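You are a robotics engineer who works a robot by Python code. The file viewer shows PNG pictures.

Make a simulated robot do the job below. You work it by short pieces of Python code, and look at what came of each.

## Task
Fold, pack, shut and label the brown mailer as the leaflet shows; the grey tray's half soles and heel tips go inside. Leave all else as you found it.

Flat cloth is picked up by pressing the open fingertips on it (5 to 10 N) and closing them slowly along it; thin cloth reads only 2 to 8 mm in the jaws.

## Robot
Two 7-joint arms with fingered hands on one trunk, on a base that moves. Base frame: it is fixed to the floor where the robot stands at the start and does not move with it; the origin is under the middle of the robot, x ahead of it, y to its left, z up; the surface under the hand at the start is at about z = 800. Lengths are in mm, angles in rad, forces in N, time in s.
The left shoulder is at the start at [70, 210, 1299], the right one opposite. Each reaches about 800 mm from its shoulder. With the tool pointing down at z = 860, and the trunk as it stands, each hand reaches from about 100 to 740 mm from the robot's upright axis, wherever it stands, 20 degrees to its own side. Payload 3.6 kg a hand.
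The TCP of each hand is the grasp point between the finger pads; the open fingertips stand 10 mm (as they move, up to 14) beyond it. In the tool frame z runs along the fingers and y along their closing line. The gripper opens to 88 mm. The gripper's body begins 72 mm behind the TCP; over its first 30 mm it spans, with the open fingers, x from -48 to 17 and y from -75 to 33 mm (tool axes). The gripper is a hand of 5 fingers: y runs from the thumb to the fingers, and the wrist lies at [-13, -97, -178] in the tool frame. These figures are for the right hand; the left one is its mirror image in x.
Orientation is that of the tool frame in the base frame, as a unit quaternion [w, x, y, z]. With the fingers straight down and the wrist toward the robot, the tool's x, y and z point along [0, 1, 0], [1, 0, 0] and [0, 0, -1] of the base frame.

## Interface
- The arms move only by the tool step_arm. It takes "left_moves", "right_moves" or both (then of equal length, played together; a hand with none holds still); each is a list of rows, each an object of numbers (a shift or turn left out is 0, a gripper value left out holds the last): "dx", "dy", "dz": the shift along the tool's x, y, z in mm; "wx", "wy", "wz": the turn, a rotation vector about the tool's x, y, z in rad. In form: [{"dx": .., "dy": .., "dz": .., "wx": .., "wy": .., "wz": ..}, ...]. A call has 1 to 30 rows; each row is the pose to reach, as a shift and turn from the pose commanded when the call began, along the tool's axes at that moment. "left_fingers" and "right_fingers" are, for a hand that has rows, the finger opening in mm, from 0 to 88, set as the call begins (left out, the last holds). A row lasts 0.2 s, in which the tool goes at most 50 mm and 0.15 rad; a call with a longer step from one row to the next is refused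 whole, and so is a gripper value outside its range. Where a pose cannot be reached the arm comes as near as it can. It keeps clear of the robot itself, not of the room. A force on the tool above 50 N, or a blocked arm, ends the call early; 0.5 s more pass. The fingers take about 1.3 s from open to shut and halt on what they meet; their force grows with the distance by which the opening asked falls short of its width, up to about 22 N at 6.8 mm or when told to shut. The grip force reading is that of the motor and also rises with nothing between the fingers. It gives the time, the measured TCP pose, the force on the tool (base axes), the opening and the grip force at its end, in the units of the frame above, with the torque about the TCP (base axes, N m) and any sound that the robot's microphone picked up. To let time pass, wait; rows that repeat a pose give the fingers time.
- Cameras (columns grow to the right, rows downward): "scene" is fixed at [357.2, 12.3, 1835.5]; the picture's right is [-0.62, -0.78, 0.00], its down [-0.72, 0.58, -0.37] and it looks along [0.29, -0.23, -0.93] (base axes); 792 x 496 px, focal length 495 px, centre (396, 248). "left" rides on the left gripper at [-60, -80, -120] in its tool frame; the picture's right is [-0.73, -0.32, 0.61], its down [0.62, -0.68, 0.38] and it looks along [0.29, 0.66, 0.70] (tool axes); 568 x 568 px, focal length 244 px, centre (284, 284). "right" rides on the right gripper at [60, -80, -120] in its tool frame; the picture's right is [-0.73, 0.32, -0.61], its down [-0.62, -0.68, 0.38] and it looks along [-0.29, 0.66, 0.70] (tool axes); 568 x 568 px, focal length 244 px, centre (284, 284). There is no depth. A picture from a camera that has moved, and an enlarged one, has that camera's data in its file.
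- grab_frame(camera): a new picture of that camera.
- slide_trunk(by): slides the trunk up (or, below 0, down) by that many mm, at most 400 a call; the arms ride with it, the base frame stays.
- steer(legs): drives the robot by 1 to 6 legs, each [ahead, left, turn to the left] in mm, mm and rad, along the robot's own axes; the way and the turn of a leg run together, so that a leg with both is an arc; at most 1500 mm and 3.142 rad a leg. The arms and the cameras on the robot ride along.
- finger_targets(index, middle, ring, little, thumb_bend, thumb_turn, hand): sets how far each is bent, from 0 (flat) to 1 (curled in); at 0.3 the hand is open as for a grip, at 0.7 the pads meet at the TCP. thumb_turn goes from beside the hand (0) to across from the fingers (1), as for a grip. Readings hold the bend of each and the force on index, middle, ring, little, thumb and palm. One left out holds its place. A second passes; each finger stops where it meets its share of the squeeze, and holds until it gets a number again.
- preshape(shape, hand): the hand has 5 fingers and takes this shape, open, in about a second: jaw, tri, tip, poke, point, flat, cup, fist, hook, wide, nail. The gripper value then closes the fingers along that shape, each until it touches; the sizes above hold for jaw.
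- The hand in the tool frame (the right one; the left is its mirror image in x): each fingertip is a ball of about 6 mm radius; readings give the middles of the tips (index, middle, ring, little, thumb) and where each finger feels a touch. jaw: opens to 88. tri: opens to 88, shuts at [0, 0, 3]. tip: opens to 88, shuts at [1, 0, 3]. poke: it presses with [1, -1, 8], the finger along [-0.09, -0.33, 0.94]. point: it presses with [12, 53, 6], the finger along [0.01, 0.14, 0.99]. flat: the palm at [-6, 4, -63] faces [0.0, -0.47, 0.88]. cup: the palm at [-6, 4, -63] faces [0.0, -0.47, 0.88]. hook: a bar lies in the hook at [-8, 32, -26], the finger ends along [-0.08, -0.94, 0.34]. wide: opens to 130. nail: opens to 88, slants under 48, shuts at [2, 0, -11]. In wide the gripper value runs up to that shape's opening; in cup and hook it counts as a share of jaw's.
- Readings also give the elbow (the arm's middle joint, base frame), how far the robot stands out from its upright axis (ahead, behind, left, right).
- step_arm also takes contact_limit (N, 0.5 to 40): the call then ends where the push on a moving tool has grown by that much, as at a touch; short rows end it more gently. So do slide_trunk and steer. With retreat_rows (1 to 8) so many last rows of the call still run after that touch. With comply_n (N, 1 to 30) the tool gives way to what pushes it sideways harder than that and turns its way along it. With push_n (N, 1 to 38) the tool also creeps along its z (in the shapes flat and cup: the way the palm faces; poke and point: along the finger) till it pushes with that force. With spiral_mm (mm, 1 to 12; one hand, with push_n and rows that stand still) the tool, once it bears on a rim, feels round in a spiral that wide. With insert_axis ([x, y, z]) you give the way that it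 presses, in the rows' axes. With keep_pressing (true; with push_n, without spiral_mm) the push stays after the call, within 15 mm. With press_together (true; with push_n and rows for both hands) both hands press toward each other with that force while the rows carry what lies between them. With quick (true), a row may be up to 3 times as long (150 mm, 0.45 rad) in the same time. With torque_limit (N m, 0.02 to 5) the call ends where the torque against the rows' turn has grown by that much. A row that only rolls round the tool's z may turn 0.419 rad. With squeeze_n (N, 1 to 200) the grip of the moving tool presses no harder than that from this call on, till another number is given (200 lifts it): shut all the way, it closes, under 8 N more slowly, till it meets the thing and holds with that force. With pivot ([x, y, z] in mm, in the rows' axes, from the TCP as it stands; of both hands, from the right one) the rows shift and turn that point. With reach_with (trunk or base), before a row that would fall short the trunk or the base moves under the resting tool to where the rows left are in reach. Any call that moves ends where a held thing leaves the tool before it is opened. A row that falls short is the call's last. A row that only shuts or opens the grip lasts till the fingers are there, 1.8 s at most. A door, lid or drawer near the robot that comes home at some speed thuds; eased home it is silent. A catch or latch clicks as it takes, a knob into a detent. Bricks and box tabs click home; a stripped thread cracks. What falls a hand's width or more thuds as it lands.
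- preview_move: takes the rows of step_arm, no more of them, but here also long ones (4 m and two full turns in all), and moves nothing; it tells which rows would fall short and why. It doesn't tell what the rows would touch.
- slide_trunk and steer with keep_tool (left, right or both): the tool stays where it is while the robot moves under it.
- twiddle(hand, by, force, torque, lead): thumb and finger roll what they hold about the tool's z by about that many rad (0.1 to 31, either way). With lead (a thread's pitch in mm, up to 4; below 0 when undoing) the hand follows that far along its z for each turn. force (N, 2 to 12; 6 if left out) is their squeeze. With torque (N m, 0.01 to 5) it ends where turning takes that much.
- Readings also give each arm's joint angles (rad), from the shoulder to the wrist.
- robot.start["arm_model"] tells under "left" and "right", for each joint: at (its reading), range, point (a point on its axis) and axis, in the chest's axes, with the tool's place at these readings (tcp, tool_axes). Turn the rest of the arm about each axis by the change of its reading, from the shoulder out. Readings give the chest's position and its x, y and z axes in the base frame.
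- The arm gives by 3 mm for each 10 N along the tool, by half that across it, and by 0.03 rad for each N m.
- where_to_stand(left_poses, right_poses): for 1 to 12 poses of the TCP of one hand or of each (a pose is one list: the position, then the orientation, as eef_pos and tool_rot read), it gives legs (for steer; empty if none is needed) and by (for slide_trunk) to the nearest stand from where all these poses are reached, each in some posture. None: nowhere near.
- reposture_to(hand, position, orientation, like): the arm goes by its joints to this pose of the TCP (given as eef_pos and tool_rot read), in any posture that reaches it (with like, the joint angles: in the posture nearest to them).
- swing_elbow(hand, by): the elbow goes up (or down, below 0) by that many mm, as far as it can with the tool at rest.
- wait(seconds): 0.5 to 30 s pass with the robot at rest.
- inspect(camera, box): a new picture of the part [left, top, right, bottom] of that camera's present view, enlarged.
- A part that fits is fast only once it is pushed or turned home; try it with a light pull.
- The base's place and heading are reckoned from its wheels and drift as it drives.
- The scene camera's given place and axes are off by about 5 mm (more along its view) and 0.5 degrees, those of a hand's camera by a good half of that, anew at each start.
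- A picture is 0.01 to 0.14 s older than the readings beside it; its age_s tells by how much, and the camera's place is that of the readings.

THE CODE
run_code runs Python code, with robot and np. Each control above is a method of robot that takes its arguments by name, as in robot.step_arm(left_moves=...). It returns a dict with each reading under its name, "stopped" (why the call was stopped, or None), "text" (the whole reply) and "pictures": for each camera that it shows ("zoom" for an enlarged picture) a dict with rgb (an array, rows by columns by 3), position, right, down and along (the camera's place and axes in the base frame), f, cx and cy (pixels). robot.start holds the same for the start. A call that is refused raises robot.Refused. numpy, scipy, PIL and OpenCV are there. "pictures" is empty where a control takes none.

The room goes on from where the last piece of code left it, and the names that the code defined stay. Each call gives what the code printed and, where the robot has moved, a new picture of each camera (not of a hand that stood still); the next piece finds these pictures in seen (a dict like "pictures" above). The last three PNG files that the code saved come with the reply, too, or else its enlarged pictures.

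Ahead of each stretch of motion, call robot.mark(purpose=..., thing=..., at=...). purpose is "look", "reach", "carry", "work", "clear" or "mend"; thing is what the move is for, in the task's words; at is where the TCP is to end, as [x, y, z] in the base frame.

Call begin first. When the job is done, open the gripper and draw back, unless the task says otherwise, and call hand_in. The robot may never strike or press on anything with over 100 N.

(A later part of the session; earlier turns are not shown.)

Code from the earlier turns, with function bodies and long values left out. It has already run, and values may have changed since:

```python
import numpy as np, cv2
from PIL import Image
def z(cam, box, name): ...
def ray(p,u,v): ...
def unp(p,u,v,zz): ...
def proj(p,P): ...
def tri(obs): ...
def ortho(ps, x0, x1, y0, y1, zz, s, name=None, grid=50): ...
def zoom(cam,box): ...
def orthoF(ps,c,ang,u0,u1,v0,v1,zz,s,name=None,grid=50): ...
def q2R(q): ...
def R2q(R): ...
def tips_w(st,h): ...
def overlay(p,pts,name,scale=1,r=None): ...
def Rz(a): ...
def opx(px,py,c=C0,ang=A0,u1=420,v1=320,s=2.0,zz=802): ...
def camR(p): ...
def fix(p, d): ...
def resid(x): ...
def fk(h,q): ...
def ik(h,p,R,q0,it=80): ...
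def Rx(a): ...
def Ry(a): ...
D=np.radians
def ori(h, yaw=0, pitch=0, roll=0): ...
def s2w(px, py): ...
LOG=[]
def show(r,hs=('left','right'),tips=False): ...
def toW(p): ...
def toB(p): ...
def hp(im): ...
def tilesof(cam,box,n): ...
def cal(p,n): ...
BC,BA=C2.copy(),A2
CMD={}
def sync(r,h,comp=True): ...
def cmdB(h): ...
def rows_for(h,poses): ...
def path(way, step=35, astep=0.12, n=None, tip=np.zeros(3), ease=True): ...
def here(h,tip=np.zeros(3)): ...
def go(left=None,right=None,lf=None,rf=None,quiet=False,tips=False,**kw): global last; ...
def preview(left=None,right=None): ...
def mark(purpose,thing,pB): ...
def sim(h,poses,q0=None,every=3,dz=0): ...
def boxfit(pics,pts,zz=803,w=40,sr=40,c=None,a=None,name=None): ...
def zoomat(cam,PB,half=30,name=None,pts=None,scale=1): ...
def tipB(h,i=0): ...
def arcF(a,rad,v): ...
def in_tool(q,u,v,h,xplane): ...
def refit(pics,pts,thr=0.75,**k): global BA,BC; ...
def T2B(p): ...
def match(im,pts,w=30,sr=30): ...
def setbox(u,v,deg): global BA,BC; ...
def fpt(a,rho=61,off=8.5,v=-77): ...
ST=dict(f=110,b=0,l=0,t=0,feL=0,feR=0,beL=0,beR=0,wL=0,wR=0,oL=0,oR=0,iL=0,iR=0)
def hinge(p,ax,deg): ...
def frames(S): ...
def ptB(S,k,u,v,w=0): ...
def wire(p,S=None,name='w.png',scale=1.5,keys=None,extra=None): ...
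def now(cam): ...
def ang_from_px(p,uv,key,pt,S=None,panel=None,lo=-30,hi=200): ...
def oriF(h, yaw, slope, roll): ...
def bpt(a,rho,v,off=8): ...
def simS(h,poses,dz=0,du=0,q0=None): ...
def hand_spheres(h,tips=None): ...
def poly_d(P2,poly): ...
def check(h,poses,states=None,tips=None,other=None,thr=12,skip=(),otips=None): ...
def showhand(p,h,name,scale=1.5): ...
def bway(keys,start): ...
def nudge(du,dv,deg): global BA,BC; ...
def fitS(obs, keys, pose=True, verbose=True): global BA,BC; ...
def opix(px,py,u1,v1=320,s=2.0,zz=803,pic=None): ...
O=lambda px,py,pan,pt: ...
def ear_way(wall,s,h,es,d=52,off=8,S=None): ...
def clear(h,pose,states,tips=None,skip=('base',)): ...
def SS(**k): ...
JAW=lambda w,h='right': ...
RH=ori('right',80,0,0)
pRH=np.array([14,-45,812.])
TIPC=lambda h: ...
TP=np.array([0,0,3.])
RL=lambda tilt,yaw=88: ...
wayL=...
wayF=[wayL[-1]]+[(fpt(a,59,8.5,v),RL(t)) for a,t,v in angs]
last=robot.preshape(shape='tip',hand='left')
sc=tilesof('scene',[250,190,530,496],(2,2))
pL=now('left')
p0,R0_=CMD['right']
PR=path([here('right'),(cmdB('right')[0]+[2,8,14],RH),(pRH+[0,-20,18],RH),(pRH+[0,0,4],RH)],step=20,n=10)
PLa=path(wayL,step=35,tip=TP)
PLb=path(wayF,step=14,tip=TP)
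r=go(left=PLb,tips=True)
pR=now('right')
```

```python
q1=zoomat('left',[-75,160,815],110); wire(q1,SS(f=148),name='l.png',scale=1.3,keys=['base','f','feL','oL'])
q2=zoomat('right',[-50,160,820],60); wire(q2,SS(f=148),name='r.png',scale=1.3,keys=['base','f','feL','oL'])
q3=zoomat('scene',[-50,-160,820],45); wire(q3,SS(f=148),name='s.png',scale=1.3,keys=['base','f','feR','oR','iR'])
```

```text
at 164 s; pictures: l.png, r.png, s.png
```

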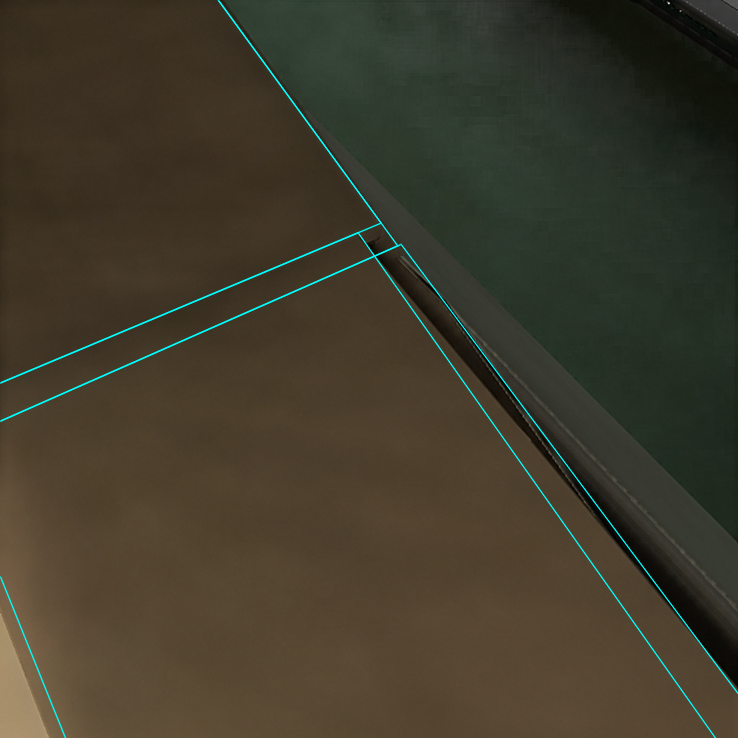

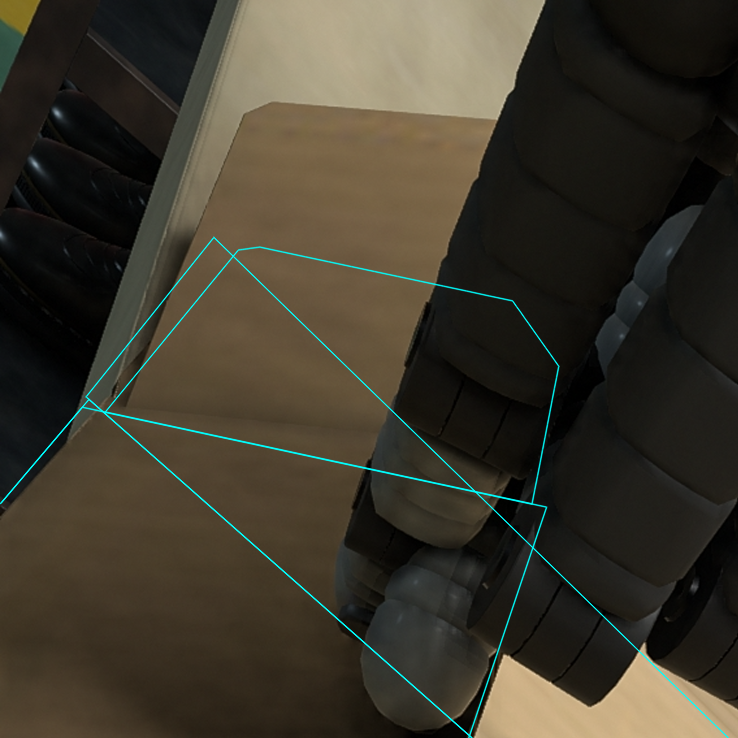

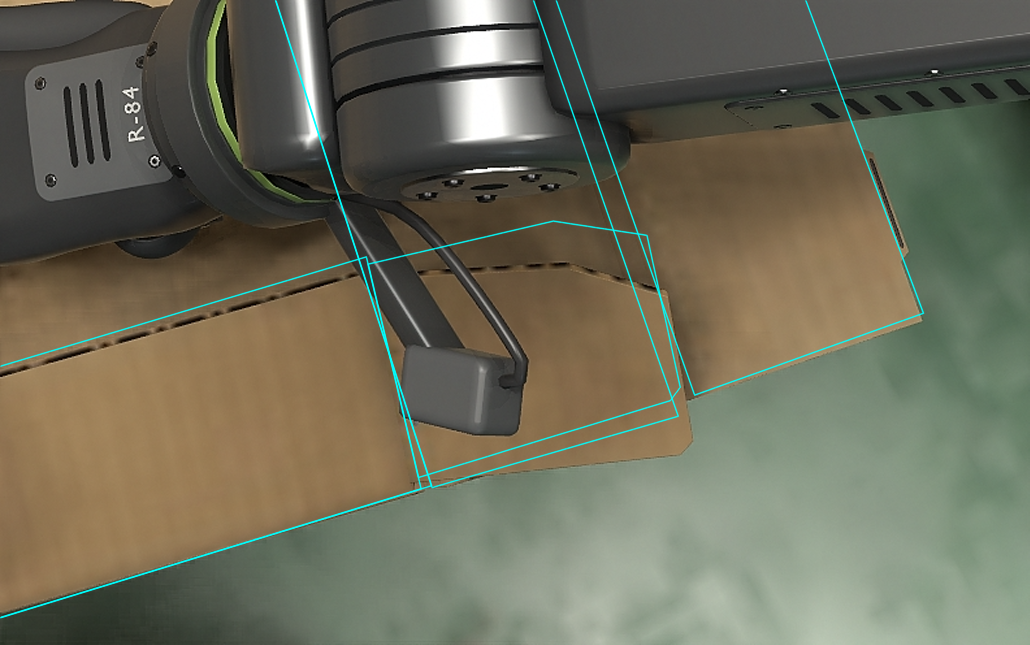

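```python
print(cmdB('left')[0].round(1))
p,R=cmdB('left'); n=np.array([-0.55,0,0.83])
mark('work','front wall of the mailer',p+n*6)
r=go(left=[(p+n*3,R),(p+n*6,R)],tips=True)
for s in (1,6,10):
    last=robot.wait(seconds=s); print(last['t'],Rz(-BA)@np.array(last['left_mean force']),last['left_finger forces'],toB(last['left_eef_pos']).round(1))
```

```text
[-35.1  52.  841.3]
t=164.6 stopped=None
 left: pB=[-37.6  53.1 848. ] fB=[-6.3  2.1  3.5] w=0.0 ff=[0.0, 0.1, 0.1, 0.1, 8.7, 0.1] q=[ 0.45  0.62 -1.13  1.92  0.99 -0.96 -0.77]
   tipsB=[(-42.7, 65.8, 850.3), (-35.9, 52.9, 893.3), (-25.4, 59.0, 903.0), (-16.2, 60.5, 909.0), (-33.8, 44.6, 852.2)]
 right: pB=[ 14.4 -42.2 812.5] fB=[ 2.2 -2.4 24.7] w=69.3 ff=[0.0, 14.9, 0.0, 0.1, 9.1, 0.0] q=[ 0.82  0.81 -1.63  1.82  0.9  -0.5  -0.06]
   tipsB=[(16.5, -1.6, 810.8), (30.8, -3.1, 810.3), (44.9, -6.1, 813.4), (56.6, -7.9, 827.2), (7.0, -83.3, 809.2)]
  left_touch: [None, None, None, None, [7.1, 8.2, -0.8]]
  right_still pressing with: 24
  right_touch: [None, [-6.4, 40.9, 10.0], None, None, [2.7, -46.8, 8.8]]
  left joints allow a turn about the tool's z of: [3.665, -1.92]
165.7 [-4.723 -0.605  5.34 ] [0.1, 0.0, 0.1, 0.1, 12.3, 0.1] [-38.5  49.5 847.7]
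171.8 [-4.528 -2.136  5.72 ] [0.1, 0.0, 0.0, 0.1, 14.1, 0.0] [-38.5  49.2 848.1]
182.0 [-3.648 -2.359  5.41 ] [0.0, 0.0, 0.0, 0.0, 14.6, 0.0] [-38.2  49.4 847.9]
at 182 s; pictures: scene
```

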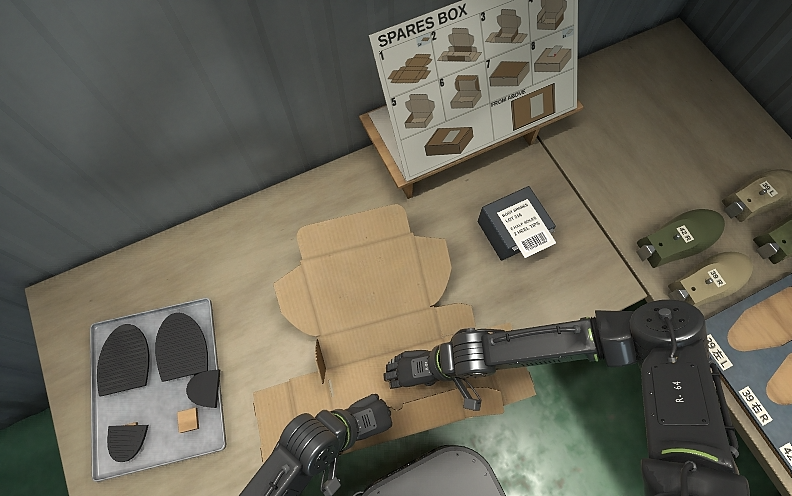

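```python
IT=np.array([0,8,3.])
ST['f']=70; ST['feL']=-8; ST['feR']=-8
def earpt(wall,s,h,e,ang,d=54,off=8): return ear_way(wall,s,h,[e],d=d,off=off,S=SS(**{wall:ang}))[0]
pe0=earpt('f',1,50,-28,70); print(pe0)
way=[here('left',TP)]+[(fpt(a,59,8.5,v),RL(t)) for a,t,v in [(120,10,52),(95,13,55),(72,15,62)]]+[(np.array([-138,95,853.]),RL(15,85)),(pe0+[-4,8,0],RL(15,82))]
PL=path(way,step=25,tip=TP)
check('left',PL[-5:],tips=TIPC('left'),otips=JAW(70)); preview(left=PL)
mark('reach','front left ear of the mailer',PL[-1][0])
r=go(left=PL,lf=22,tips=True); print(cmdB('left')[0].round(1))
pR=now('right'); qR=zoomat('right',[-100,100,840],110); wire(qR,name='r.png',scale=1.5,keys=['base','f','feL'])
qS=zoomat('scene',[-90,-150,830],45); wire(qS,name='s.png',scale=1.3,keys=['base','f','feR','oR'])
```

```text
[-129.061  166.623  837.398]
left 5 rows: {'f': (8.7, 2, 'ring'), 'feL': (2.3, 4, 'ring')}
every row is in reach
left fingertips at the last pose, as now bent (base frame): [[384.0, 183.0, 837.0], [383.0, 183.0, 882.0], [395.0, 183.0, 890.0], [403.0, 182.0, 897.0], [388.0, 171.0, 843.0]]
t=187.6 stopped=None
 left: pB=[-131.8  174.7  840.9] fB=[ 0.2 -0.6  0.5] w=20.5 ff=[0.1, 0.1, 0.0, 0.0, 0.0, 0.0] q=[ 0.19  1.17 -1.14  2.19  0.92 -0.49 -0.8 ]
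   tipsB=[(-128.6, 158.3, 838.5), (-134.2, 178.6, 880.7), (-125.1, 183.0, 892.2), (-116.9, 185.4, 899.5), (-133.9, 191.4, 837.4)]
 right: pB=[ 13.1 -42.7 811.8] fB=[ 1.3 -3.6 25. ] w=67.8 ff=[0.0, 16.5, 0.0, 0.0, 8.9, 0.0] q=[ 0.81  0.82 -1.63  1.83  0.9  -0.49 -0.06]
   tipsB=[(15.3, -2.2, 810.3), (29.6, -3.7, 809.8), (43.6, -6.7, 812.8), (55.4, -8.6, 826.5), (5.5, -83.5, 808.7)]
  right_still pressing with: 24
  right_touch: [None, [-6.9, 41.9, 9.9], None, None, [3.1, -47.0, 7.3]]
  left joints allow a turn about the tool's z of: [2.967, -1.745]
[-133.8  174.6  840.3]
at 188 s; pictures: scene, left, r.png, s.png
```

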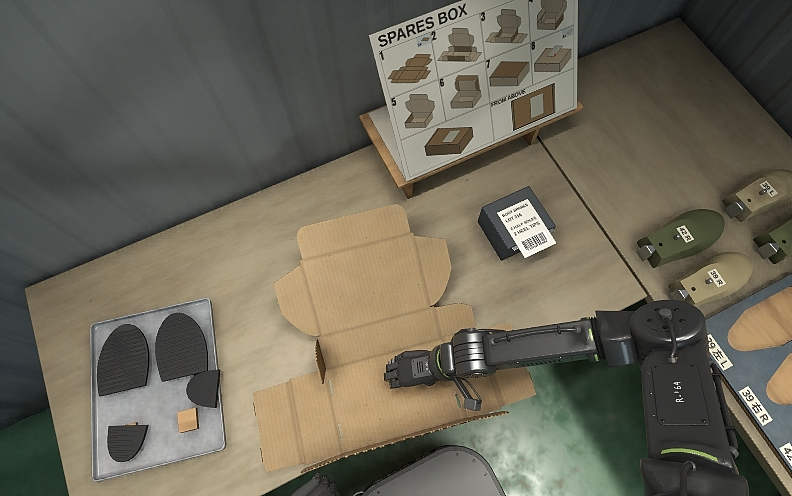

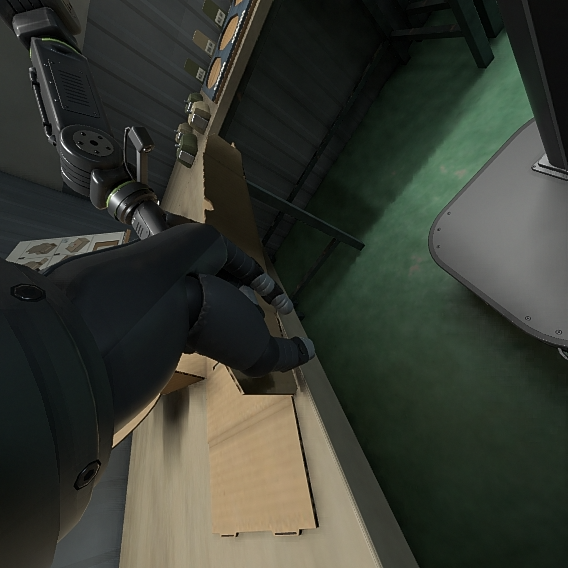

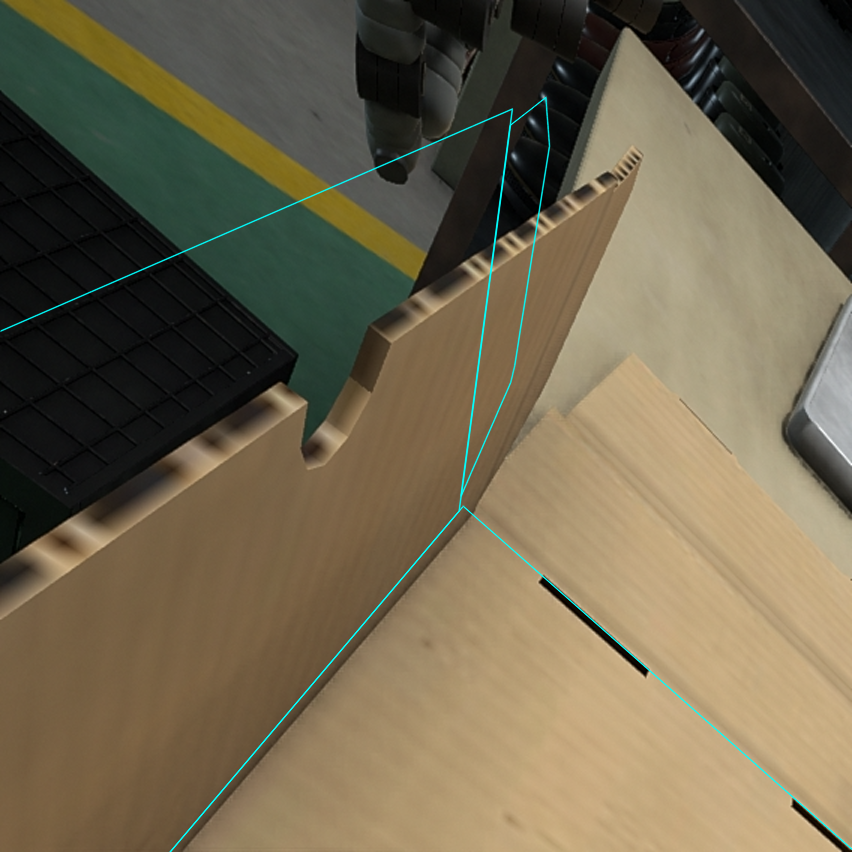

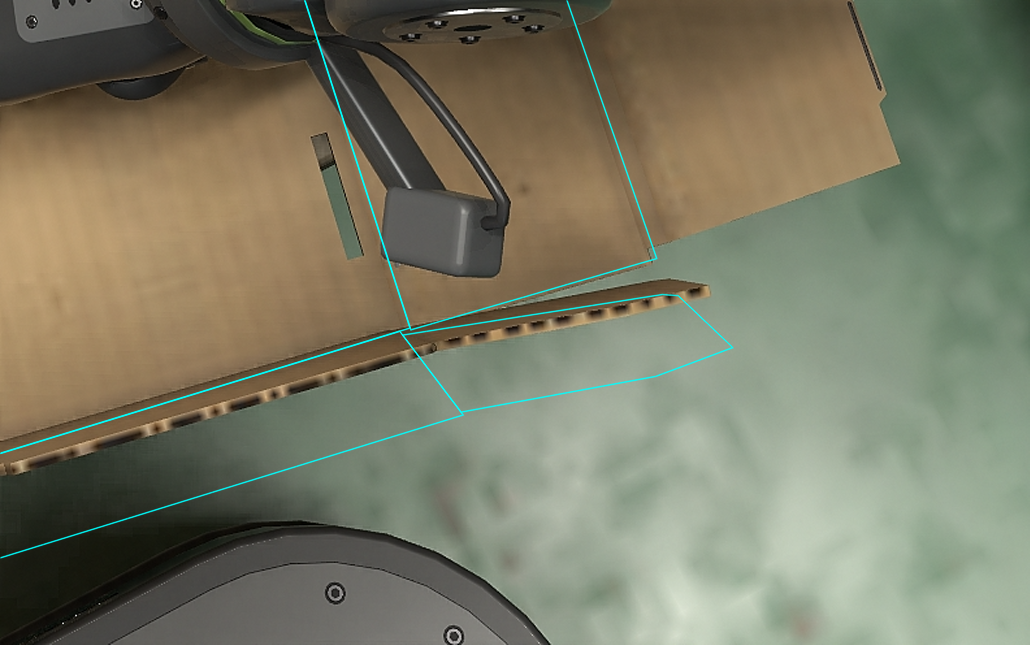

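```python
obs=[(qS,(436/1.3,347/1.3),'f',(-152.2,-122.7)),(qS,(709/1.3,291/1.3),'feR',(-134.5,-199.5)),(qS,(668/1.3,281/1.3),'feR',(-88,-199.5)),
     (qR,(382/1.5,333/1.5),'f',(-152.2,11)),(qR,(295/1.5,392/1.5),'f',(-152.2,-11)),(qR,(636/1.5,150/1.5),'feL',(-134.5,199.5)),(qR,(612/1.5,177/1.5),'feL',(-146.5,175))]
fitS(obs,['f','feR','feL'],pose=False)
qS=zoomat('scene',[-90,-150,830],45); wire(qS,name='s.png',scale=1.3,keys=['base','f','feR','oR'])
for t in LOG:
    d={x.split(':')[0]:x.split(':',1)[1] for x in t.split('\n') if ':' in x}
    if 90<float(d['t'])<143: print(d['t'],d['left_eef_pos'],d['left_ft_force'],d['right_eef_pos'],d['right_ft_force'])
```

```text
{'f': 85.0, 'feR': -6.1, 'feL': -5.6} res mm [2.  2.6 2.5 1.7 1.7 8.6 7.7]
 92.3  [723.4, 230.5, 807.7]  [-2.0, -2.4, 7.0]  [412.1, -33.1, 841.1]  [1.3, -0.3, -0.8]
 95.9  [723.6, 231.5, 806.9]  [-0.3, 0.1, 0.0]  [411.6, -31.8, 841.3]  [0.6, -1.1, 2.3]
 101.6  [670.9, 239.0, 797.3]  [0.9, 0.1, 0.0]  [365.8, -24.2, 933.1]  [-0.9, -0.7, -1.1]
 106.8  [628.7, 165.3, 775.9]  [3.9, 2.1, -1.7]  [364.7, -23.3, 934.3]  [-3.1, -1.9, 0.9]
 109.4  [681.4, 190.2, 781.9]  [0.3, -0.2, 0.5]  [365.1, -23.4, 932.9]  [1.2, 0.3, -0.7]
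 111.4  [678.9, 161.5, 772.8]  [-0.7, 0.3, 0.2]  [365.0, -23.4, 932.9]  [-0.8, -0.6, -0.8]
 113.7  [663.2, 114.2, 769.5]  [3.9, 1.8, 1.1]  [363.6, -24.4, 933.8]  [-4.8, -0.3, 0.4]
 116.3  [663.0, 113.5, 771.6]  [-0.2, -1.0, -0.1]  [343.0, -18.4, 841.9]  [0.4, 0.3, 0.3]
 120.8  [663.5, 113.6, 771.9]  [0.3, 0.5, 0.5]  [364.3, -82.0, 882.8]  [0.2, 0.1, 0.8]
 123.9  [663.2, 113.3, 771.6]  [-0.7, 0.3, 0.3]  [392.0, -138.8, 787.8]  [-0.3, 0.1, -0.2]
 126.1  [663.6, 113.5, 771.8]  [-0.1, -0.4, -1.4]  [392.3, -139.9, 777.2]  [-0.8, -0.8, 2.7]
 128.3  [662.9, 114.8, 771.2]  [-0.6, 0.4, -4.0]  [391.8, -140.1, 765.1]  [4.1, -1.5, 18.3]
 132.2  [655.8, 62.6, 845.1]  [3.8, 0.0, -0.5]  [386.5, -140.0, 765.0]  [-8.5, -7.5, 26.5]
 134.5  [629.9, 52.4, 859.2]  [15.7, 4.3, 8.5]  [384.9, -135.8, 765.8]  [-12.2, -5.6, 31.1]
 138.4  [679.8, 132.9, 806.9]  [-0.3, -0.4, 0.8]  [384.3, -136.0, 765.5]  [-9.1, -1.2, 29.6]
 142.4  [603.2, 73.0, 800.1]  [-0.5, 0.3, 0.3]  [385.0, -135.0, 764.9]  [-8.9, -2.1, 29.5]
at 188 s; pictures: s.png
```

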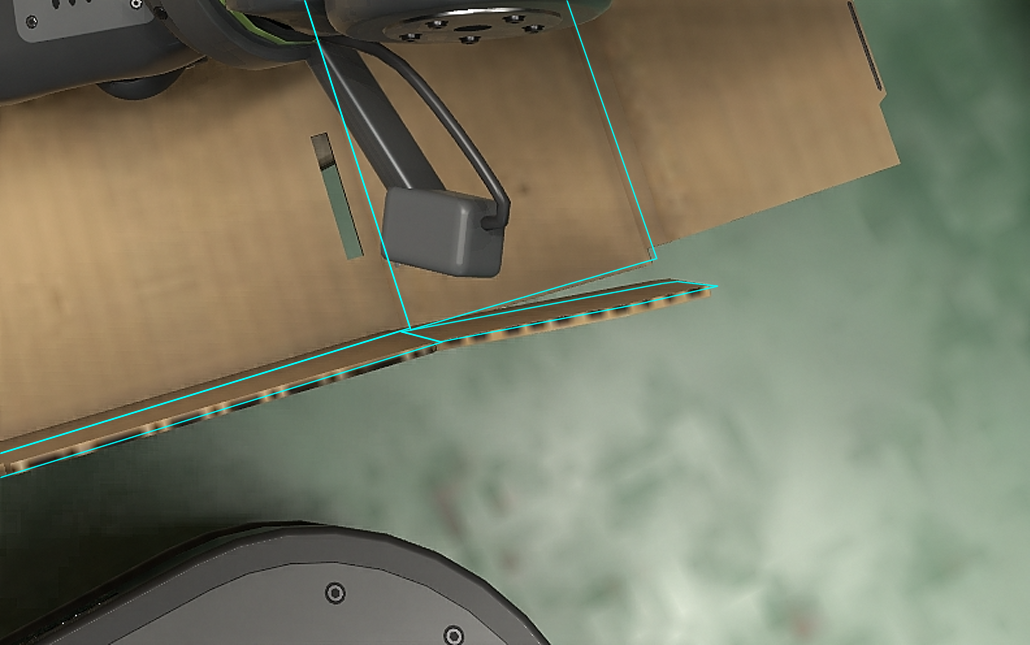

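```python
ims=[qS['rgb']]
for s in (8,20):
    last=robot.wait(seconds=s)
    q=zoomat('scene',[-90,-150,830],45); ims.append(q['rgb'])
wire(q,name='s.png',scale=1.3,keys=['base','f','feR','oR'])
Image.fromarray(cv2.resize(np.vstack([im[190:390] for im in ims]),None,fx=1.5,fy=1.5)).save('c.png')
```

```text
at 216 s; pictures: scene, right, s.png, c.png
```

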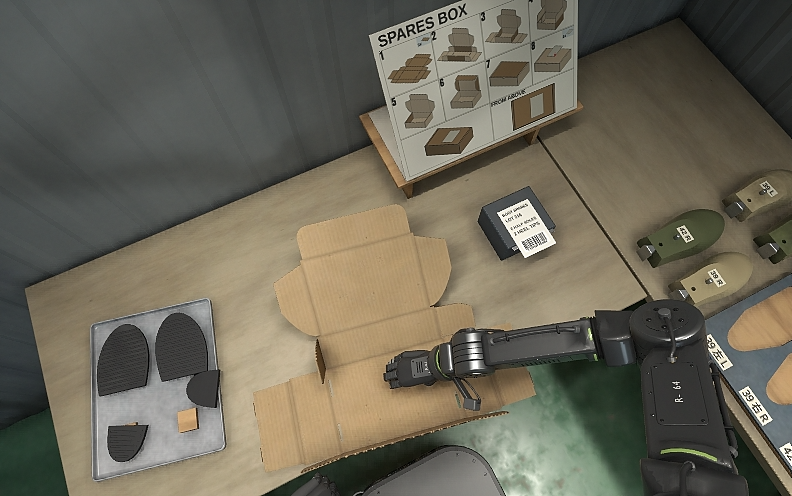

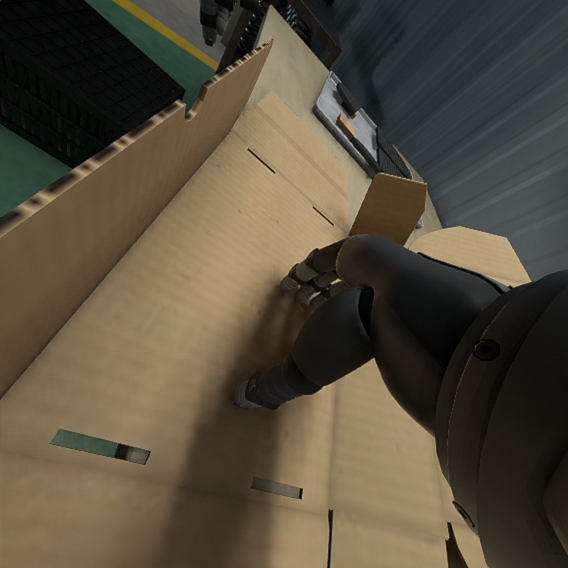

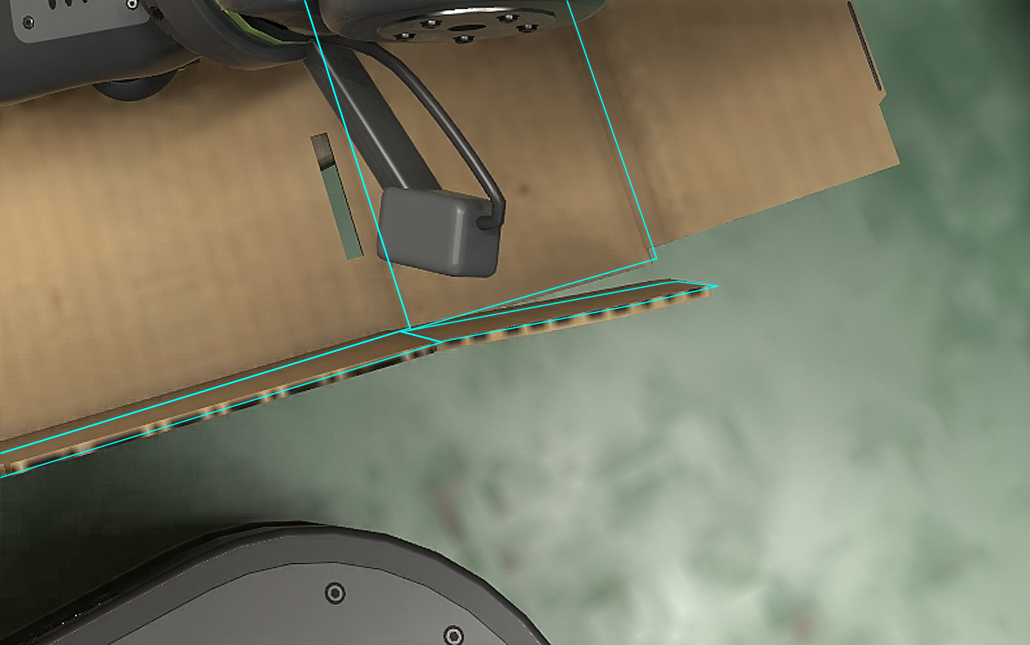

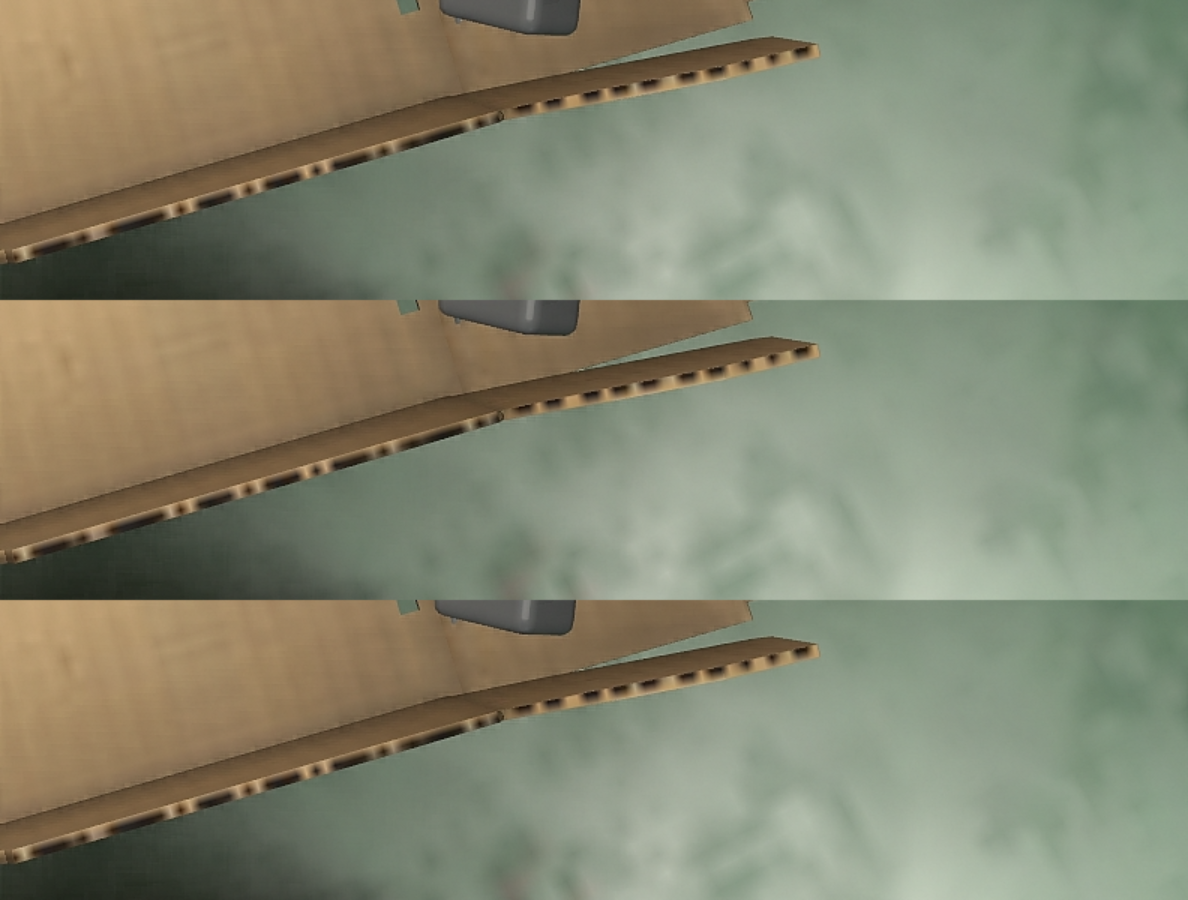

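```python
spec=[(-10,85,15,82),(20,87,15,82),(55,87,15,82),(90,85,12,82),(125,82,8,82),(150,79,5,82),(174,75,3,82)]
way=[here('left',IT)]+[(earpt('f',1,48,e,f,d=52 if e>30 else 48),RL(t,y)) for e,f,t,y in spec]
print([w[0].round() for w in way])
PL=path(way,step=18,tip=IT)
T4=TIPC('left')+np.array([[0,2,0],[0,0,0],[0,0,0],[0,0,0],[0,-2,0]])
check('left',PL,tips=T4,otips=JAW(70),skip=('feL',),states=SS(f=75),thr=20); preview(left=PL)
mark('work','front left ear of the mailer',PL[-1][0])
r=go(left=PL,lf=5,tips=True); print(r['left_touch'])
qR=zoomat('right',[-80,80,840],110); wire(qR,SS(f=76,feL=174),name='r.png',scale=1.5,keys=['base','f','feL'])
```

```text
[array([-132.,  167.,  838.]), array([-102.,  169.,  848.]), array([-75., 171., 850.]), array([-46., 159., 851.]), array([-34., 131., 854.]), array([-41.,  99., 856.]), array([-58.,  82., 855.]), array([-81.,  72., 851.])]
left 14 rows: {'f': (2.1, 13, 'thumb tip')}
every row is in reach
left fingertips at the last pose, as now bent (base frame): [[393.0, 55.0, 851.0], [403.0, 72.0, 893.0], [416.0, 72.0, 901.0], [426.0, 71.0, 907.0], [400.0, 87.0, 850.0]]
t=219.1 stopped=None
 left: pB=[-81.4  81.8 853.3] fB=[-0.   0.3 -0.2] w=6.8 ff=[0.0, 0.0, 0.0, 0.0, 0.0, 0.0] q=[ 0.43  0.78 -1.18  2.07  0.98 -0.91 -0.58]
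   tipsB=[(-81.5, 72.4, 850.4), (-76.0, 85.3, 893.5), (-63.3, 89.8, 901.1), (-54.4, 92.7, 907.4), (-83.1, 91.7, 850.5)]
 right: pB=[ 16.  -40.7 812.6] fB=[ 3.5  1.8 22.4] w=65.3 ff=[0.0, 8.0, 0.1, 0.0, 14.5, 0.0] q=[ 0.82  0.81 -1.63  1.83  0.9  -0.5  -0.06]
   tipsB=[(18.0, -0.1, 810.7), (31.4, -1.7, 809.1), (45.9, -3.9, 812.7), (58.1, -6.3, 827.0), (11.0, -75.7, 808.7)]
  right_still pressing with: 24
  right_touch: [None, [-6.4, 40.5, 9.8], None, None, [3.3, -41.2, 8.8]]
  left joints allow a turn about the tool's z of: [3.84, -2.094]
Traceback (most recent call last):
  File "code103", line 8, in <module>
    r=go(left=PL,lf=5,tips=True); print(r['left_touch'])
                                        ~^^^^^^^^^^^^^^
KeyError: 'left_touch'
at 219 s; pictures: scene, right, left
```

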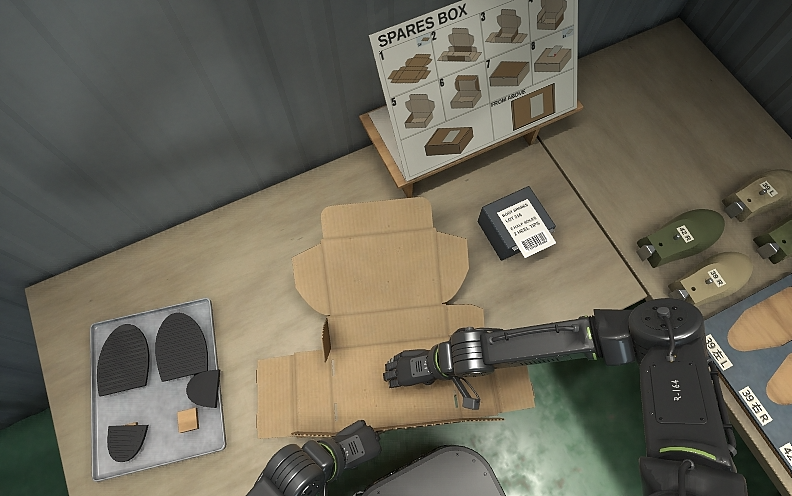

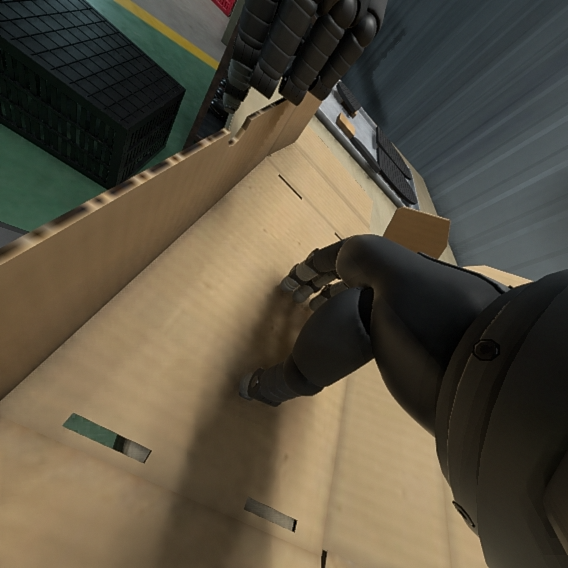

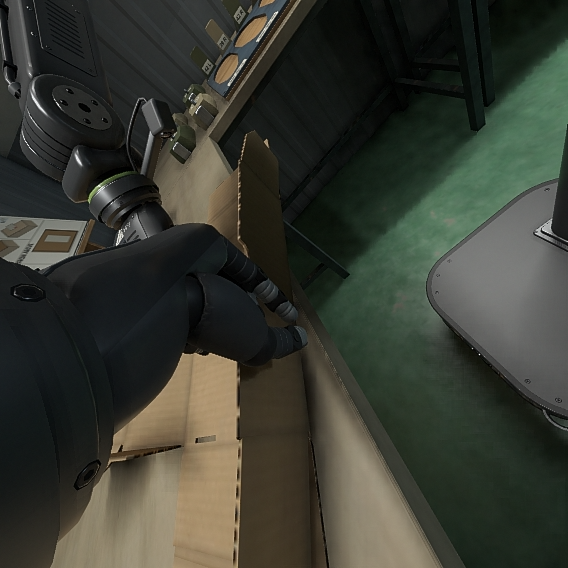

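```python
sc=tilesof('scene',[240,190,550,496],(2,2))
orthoF(sc,BC,BA-D(14),-220,220,-320,320,803,2.0,'o.png')
pL=now('left'); pR=now('right')
q1=cal(zoom('left',[150,380,340,568]),'left'); Image.fromarray(q1['rgb']).resize((852,852)).save('l.png')
q2=cal(zoom('right',[220,50,400,230]),'right'); Image.fromarray(q2['rgb']).resize((852,852)).save('r.png')
```

```text
at 219 s; pictures: o.png, l.png, r.png
```

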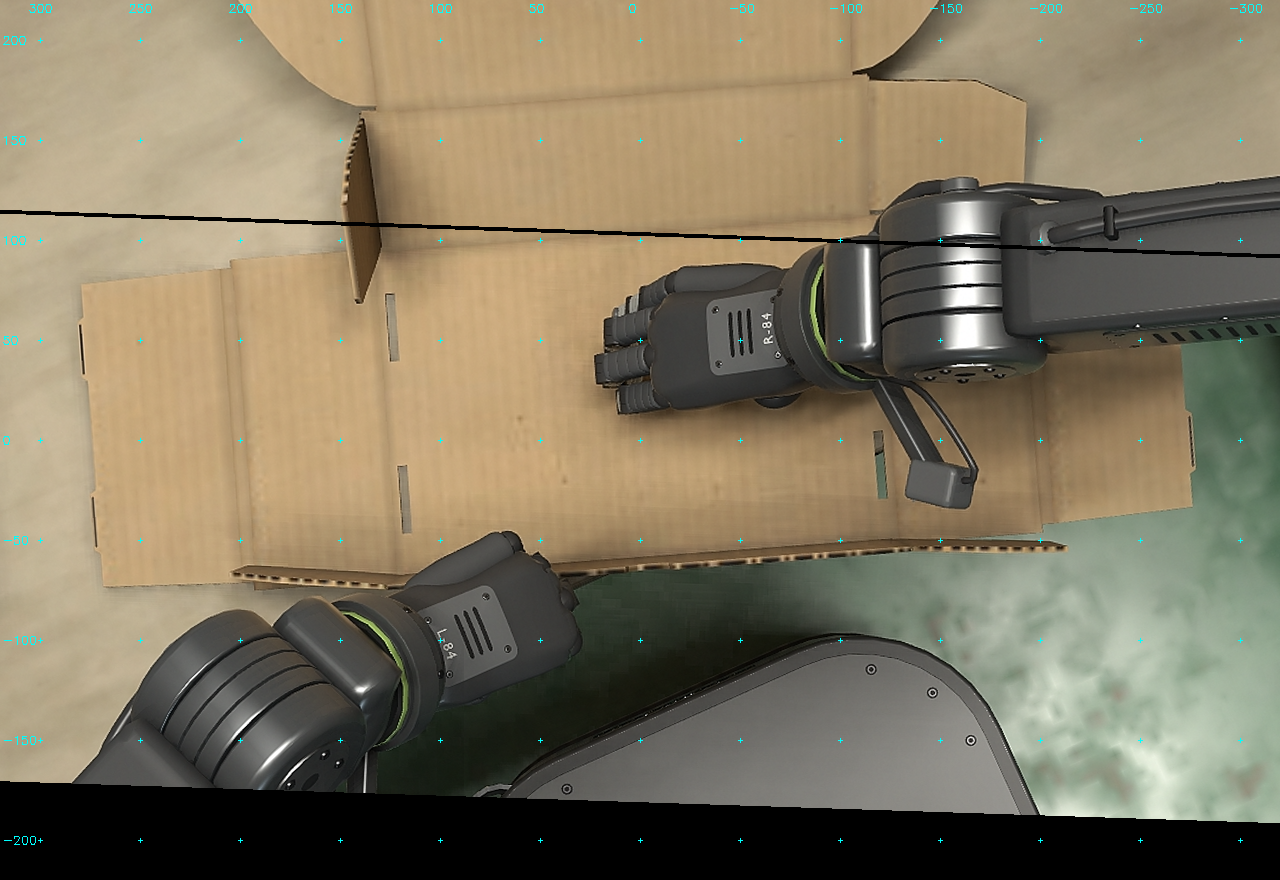

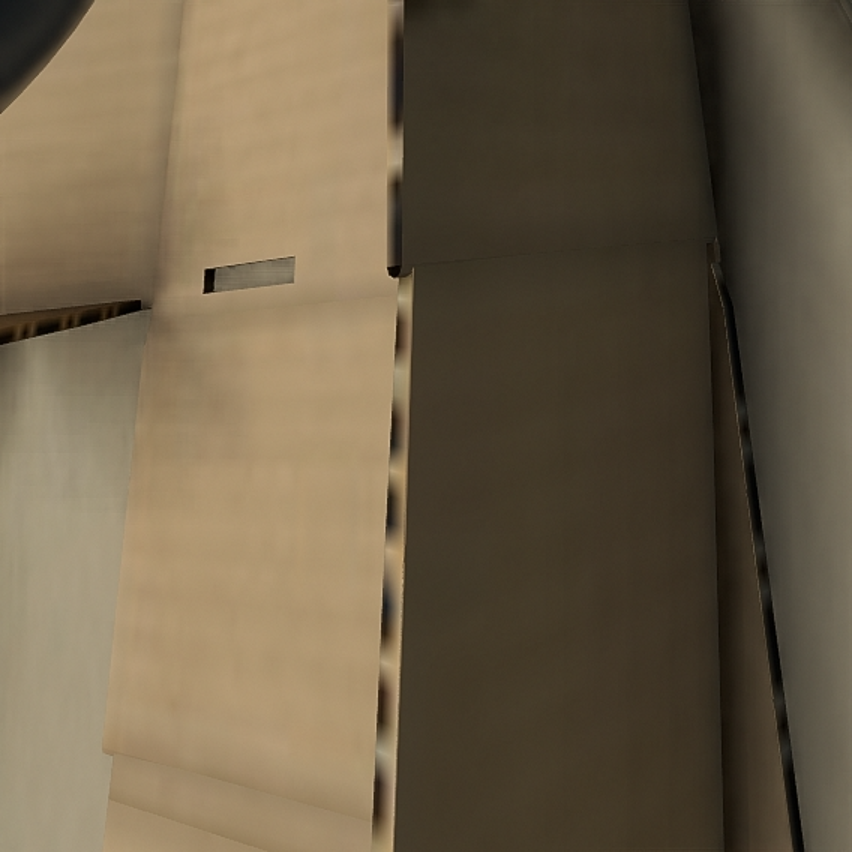

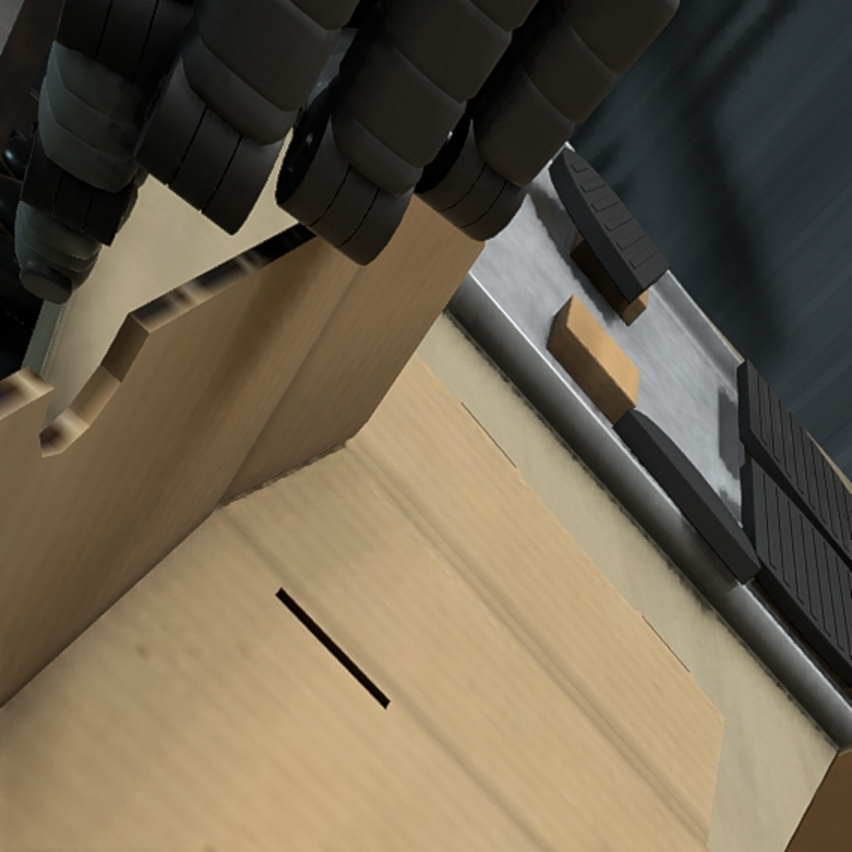

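```python
nudge(21.9,-3.5,-9.8)
ST.update(f=90,feL=10,feR=-6)
obs=[(q1,(395*568/852,275*568/852),'f',(-152.2,122.7)),(q2,(135*568/852,320*568/852),'f',(-152.2,11)),(q2,(350*568/852,443*568/852),'feL',(-85,196,1.5)),(q2,(480*568/852,240*568/852),'feL',(-134.5,199.5)),
     opix(0,0,220)][:3]
wire(pL,name='l.png',scale=1.5); wire(pR,name='r.png',scale=1.5); wire(now('scene'),name='s.png',scale=1.6)
show(last,tips=True)
TH=np.array([0,-50,1.])
RT=lambda h,yaw=80,pitch=47: ori(h,yaw,pitch,0)
spec=[(-12,14,90),(15,14,90),(45,22,90),(75,31,89),(105,36,87),(135,36,84),(158,33,81),(176,30,78)]
wayE=[(earpt('f',1,h_,e,f,d=60,off=9),RT('left',80 if e<100 else 80+(e-100)*0.2)) for e,h_,f in spec]
wayA=[here('left',TH),(here('left',TH)[0]+[-18,15,3],cmdB('left')[1]),(np.array([-150,195,838.]),RT('left',80,35))]
PA=path(wayA,step=30,tip=TH)
PB_=path([wayA[-1]]+wayE,step=20,tip=TH)
check('left',PA,tips=T4,otips=JAW(70),thr=15); check('left',PA[-1:],tips=JAW(88,'left'),otips=JAW(70),thr=25)
check('left',PB_,tips=JAW(88,'left'),otips=JAW(70),thr=20,skip=('feL',)); q=sim('left',PA+PB_); preview(left=PA+PB_)
```

```text
box in table frame [-138.7  -34.7] -19.8
t=219.1 stopped=None
 left: pB=[-116.3   66.5  853.3] fB=[-0.1  0.3 -0.2] w=6.8 ff=[0.0, 0.0, 0.0, 0.0, 0.0, 0.0] q=[ 0.43  0.78 -1.18  2.07  0.98 -0.91 -0.58]
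   tipsB=[(-114.8, 57.2, 850.4), (-111.6, 70.8, 893.5), (-99.8, 77.4, 901.1), (-91.6, 81.8, 907.4), (-119.7, 75.9, 850.5)]
 right: pB=[  0.5 -37.7 812.6] fB=[ 3.1  2.4 22.4] w=65.3 ff=[0.0, 8.0, 0.1, 0.0, 14.5, 0.0] q=[ 0.82  0.81 -1.63  1.83  0.9  -0.5  -0.06]
   tipsB=[(-4.5, 2.6, 810.7), (9.1, 3.4, 809.1), (23.7, 3.7, 812.7), (36.2, 3.5, 827.0), (1.5, -73.0, 808.7)]
  right_still pressing with: 24
  right_touch: [None, [-6.4, 40.5, 9.8], None, None, [3.3, -41.2, 8.8]]
  left joints allow a turn about the tool's z of: [3.84, -2.094]
left 8 rows: {}
left 1 rows: {}
left 17 rows: {'table': (7.8, 3, 'thumb tip'), 'f': (-1.9, 16, 'thumb tip'), 'oL': (5.2, 5, 'thumb tip'), 'sL': (11.9, 5, 'thumb tip'), 'iL': (16.4, 5, 'thumb')}
0 [ 0.44  0.86 -1.21  2.12  0.99 -0.86 -0.57] 0.0 0.0 elb [-368.  369. 1088.] wr [-160.  171. 1035.]
3 [ 0.38  1.01 -1.11  2.    1.67 -0.71 -1.23] 0.0 0.0 elb [-401.  391. 1117.] wr [-164.  252. 1015.]
6 [ 0.11  0.91 -0.7   1.73  2.08 -1.07 -1.74] 0.0 0.0 elb [-430.  364. 1084.] wr [-163.  322.  973.]
9 [ 0.16  0.78 -0.7   1.49  2.21 -1.24 -1.91] 0.0 0.0 elb [-406.  342. 1058.] wr [-143.  336.  929.]
12 [ 0.31  0.65 -0.77  1.22  2.31 -1.37 -2.  ] 0.0 0.0 elb [-357.  324. 1046.] wr [-102.  344.  903.]
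15 [ 0.43  0.55 -0.8   1.11  2.29 -1.37 -1.95] 0.0 0.0 elb [-317.  311. 1045.] wr [-55. 329. 914.]
18 [ 0.43  0.48 -0.79  1.21  2.22 -1.28 -1.85] 0.0 0.0 elb [-308.  295. 1036.] wr [-37. 282. 928.]
21 [ 0.45  0.47 -0.92  1.27  2.22 -1.28 -1.85] 0.0 0.0 elb [-302.  292. 1037.] wr [-34. 242. 929.]
24 [ 0.46  0.5  -1.02  1.31  2.25 -1.3  -1.89] 0.0 0.0 elb [-306.  297. 1039.] wr [-47. 224. 921.]
every row is in reach
left fingertips at the last pose, as now bent (base frame): [[406.0, 15.0, 874.0], [437.0, 41.0, 895.0], [451.0, 38.0, 897.0], [462.0, 36.0, 900.0], [414.0, 25.0, 862.0]]
at 219 s; pictures: scene, l.png, r.png, s.png
```

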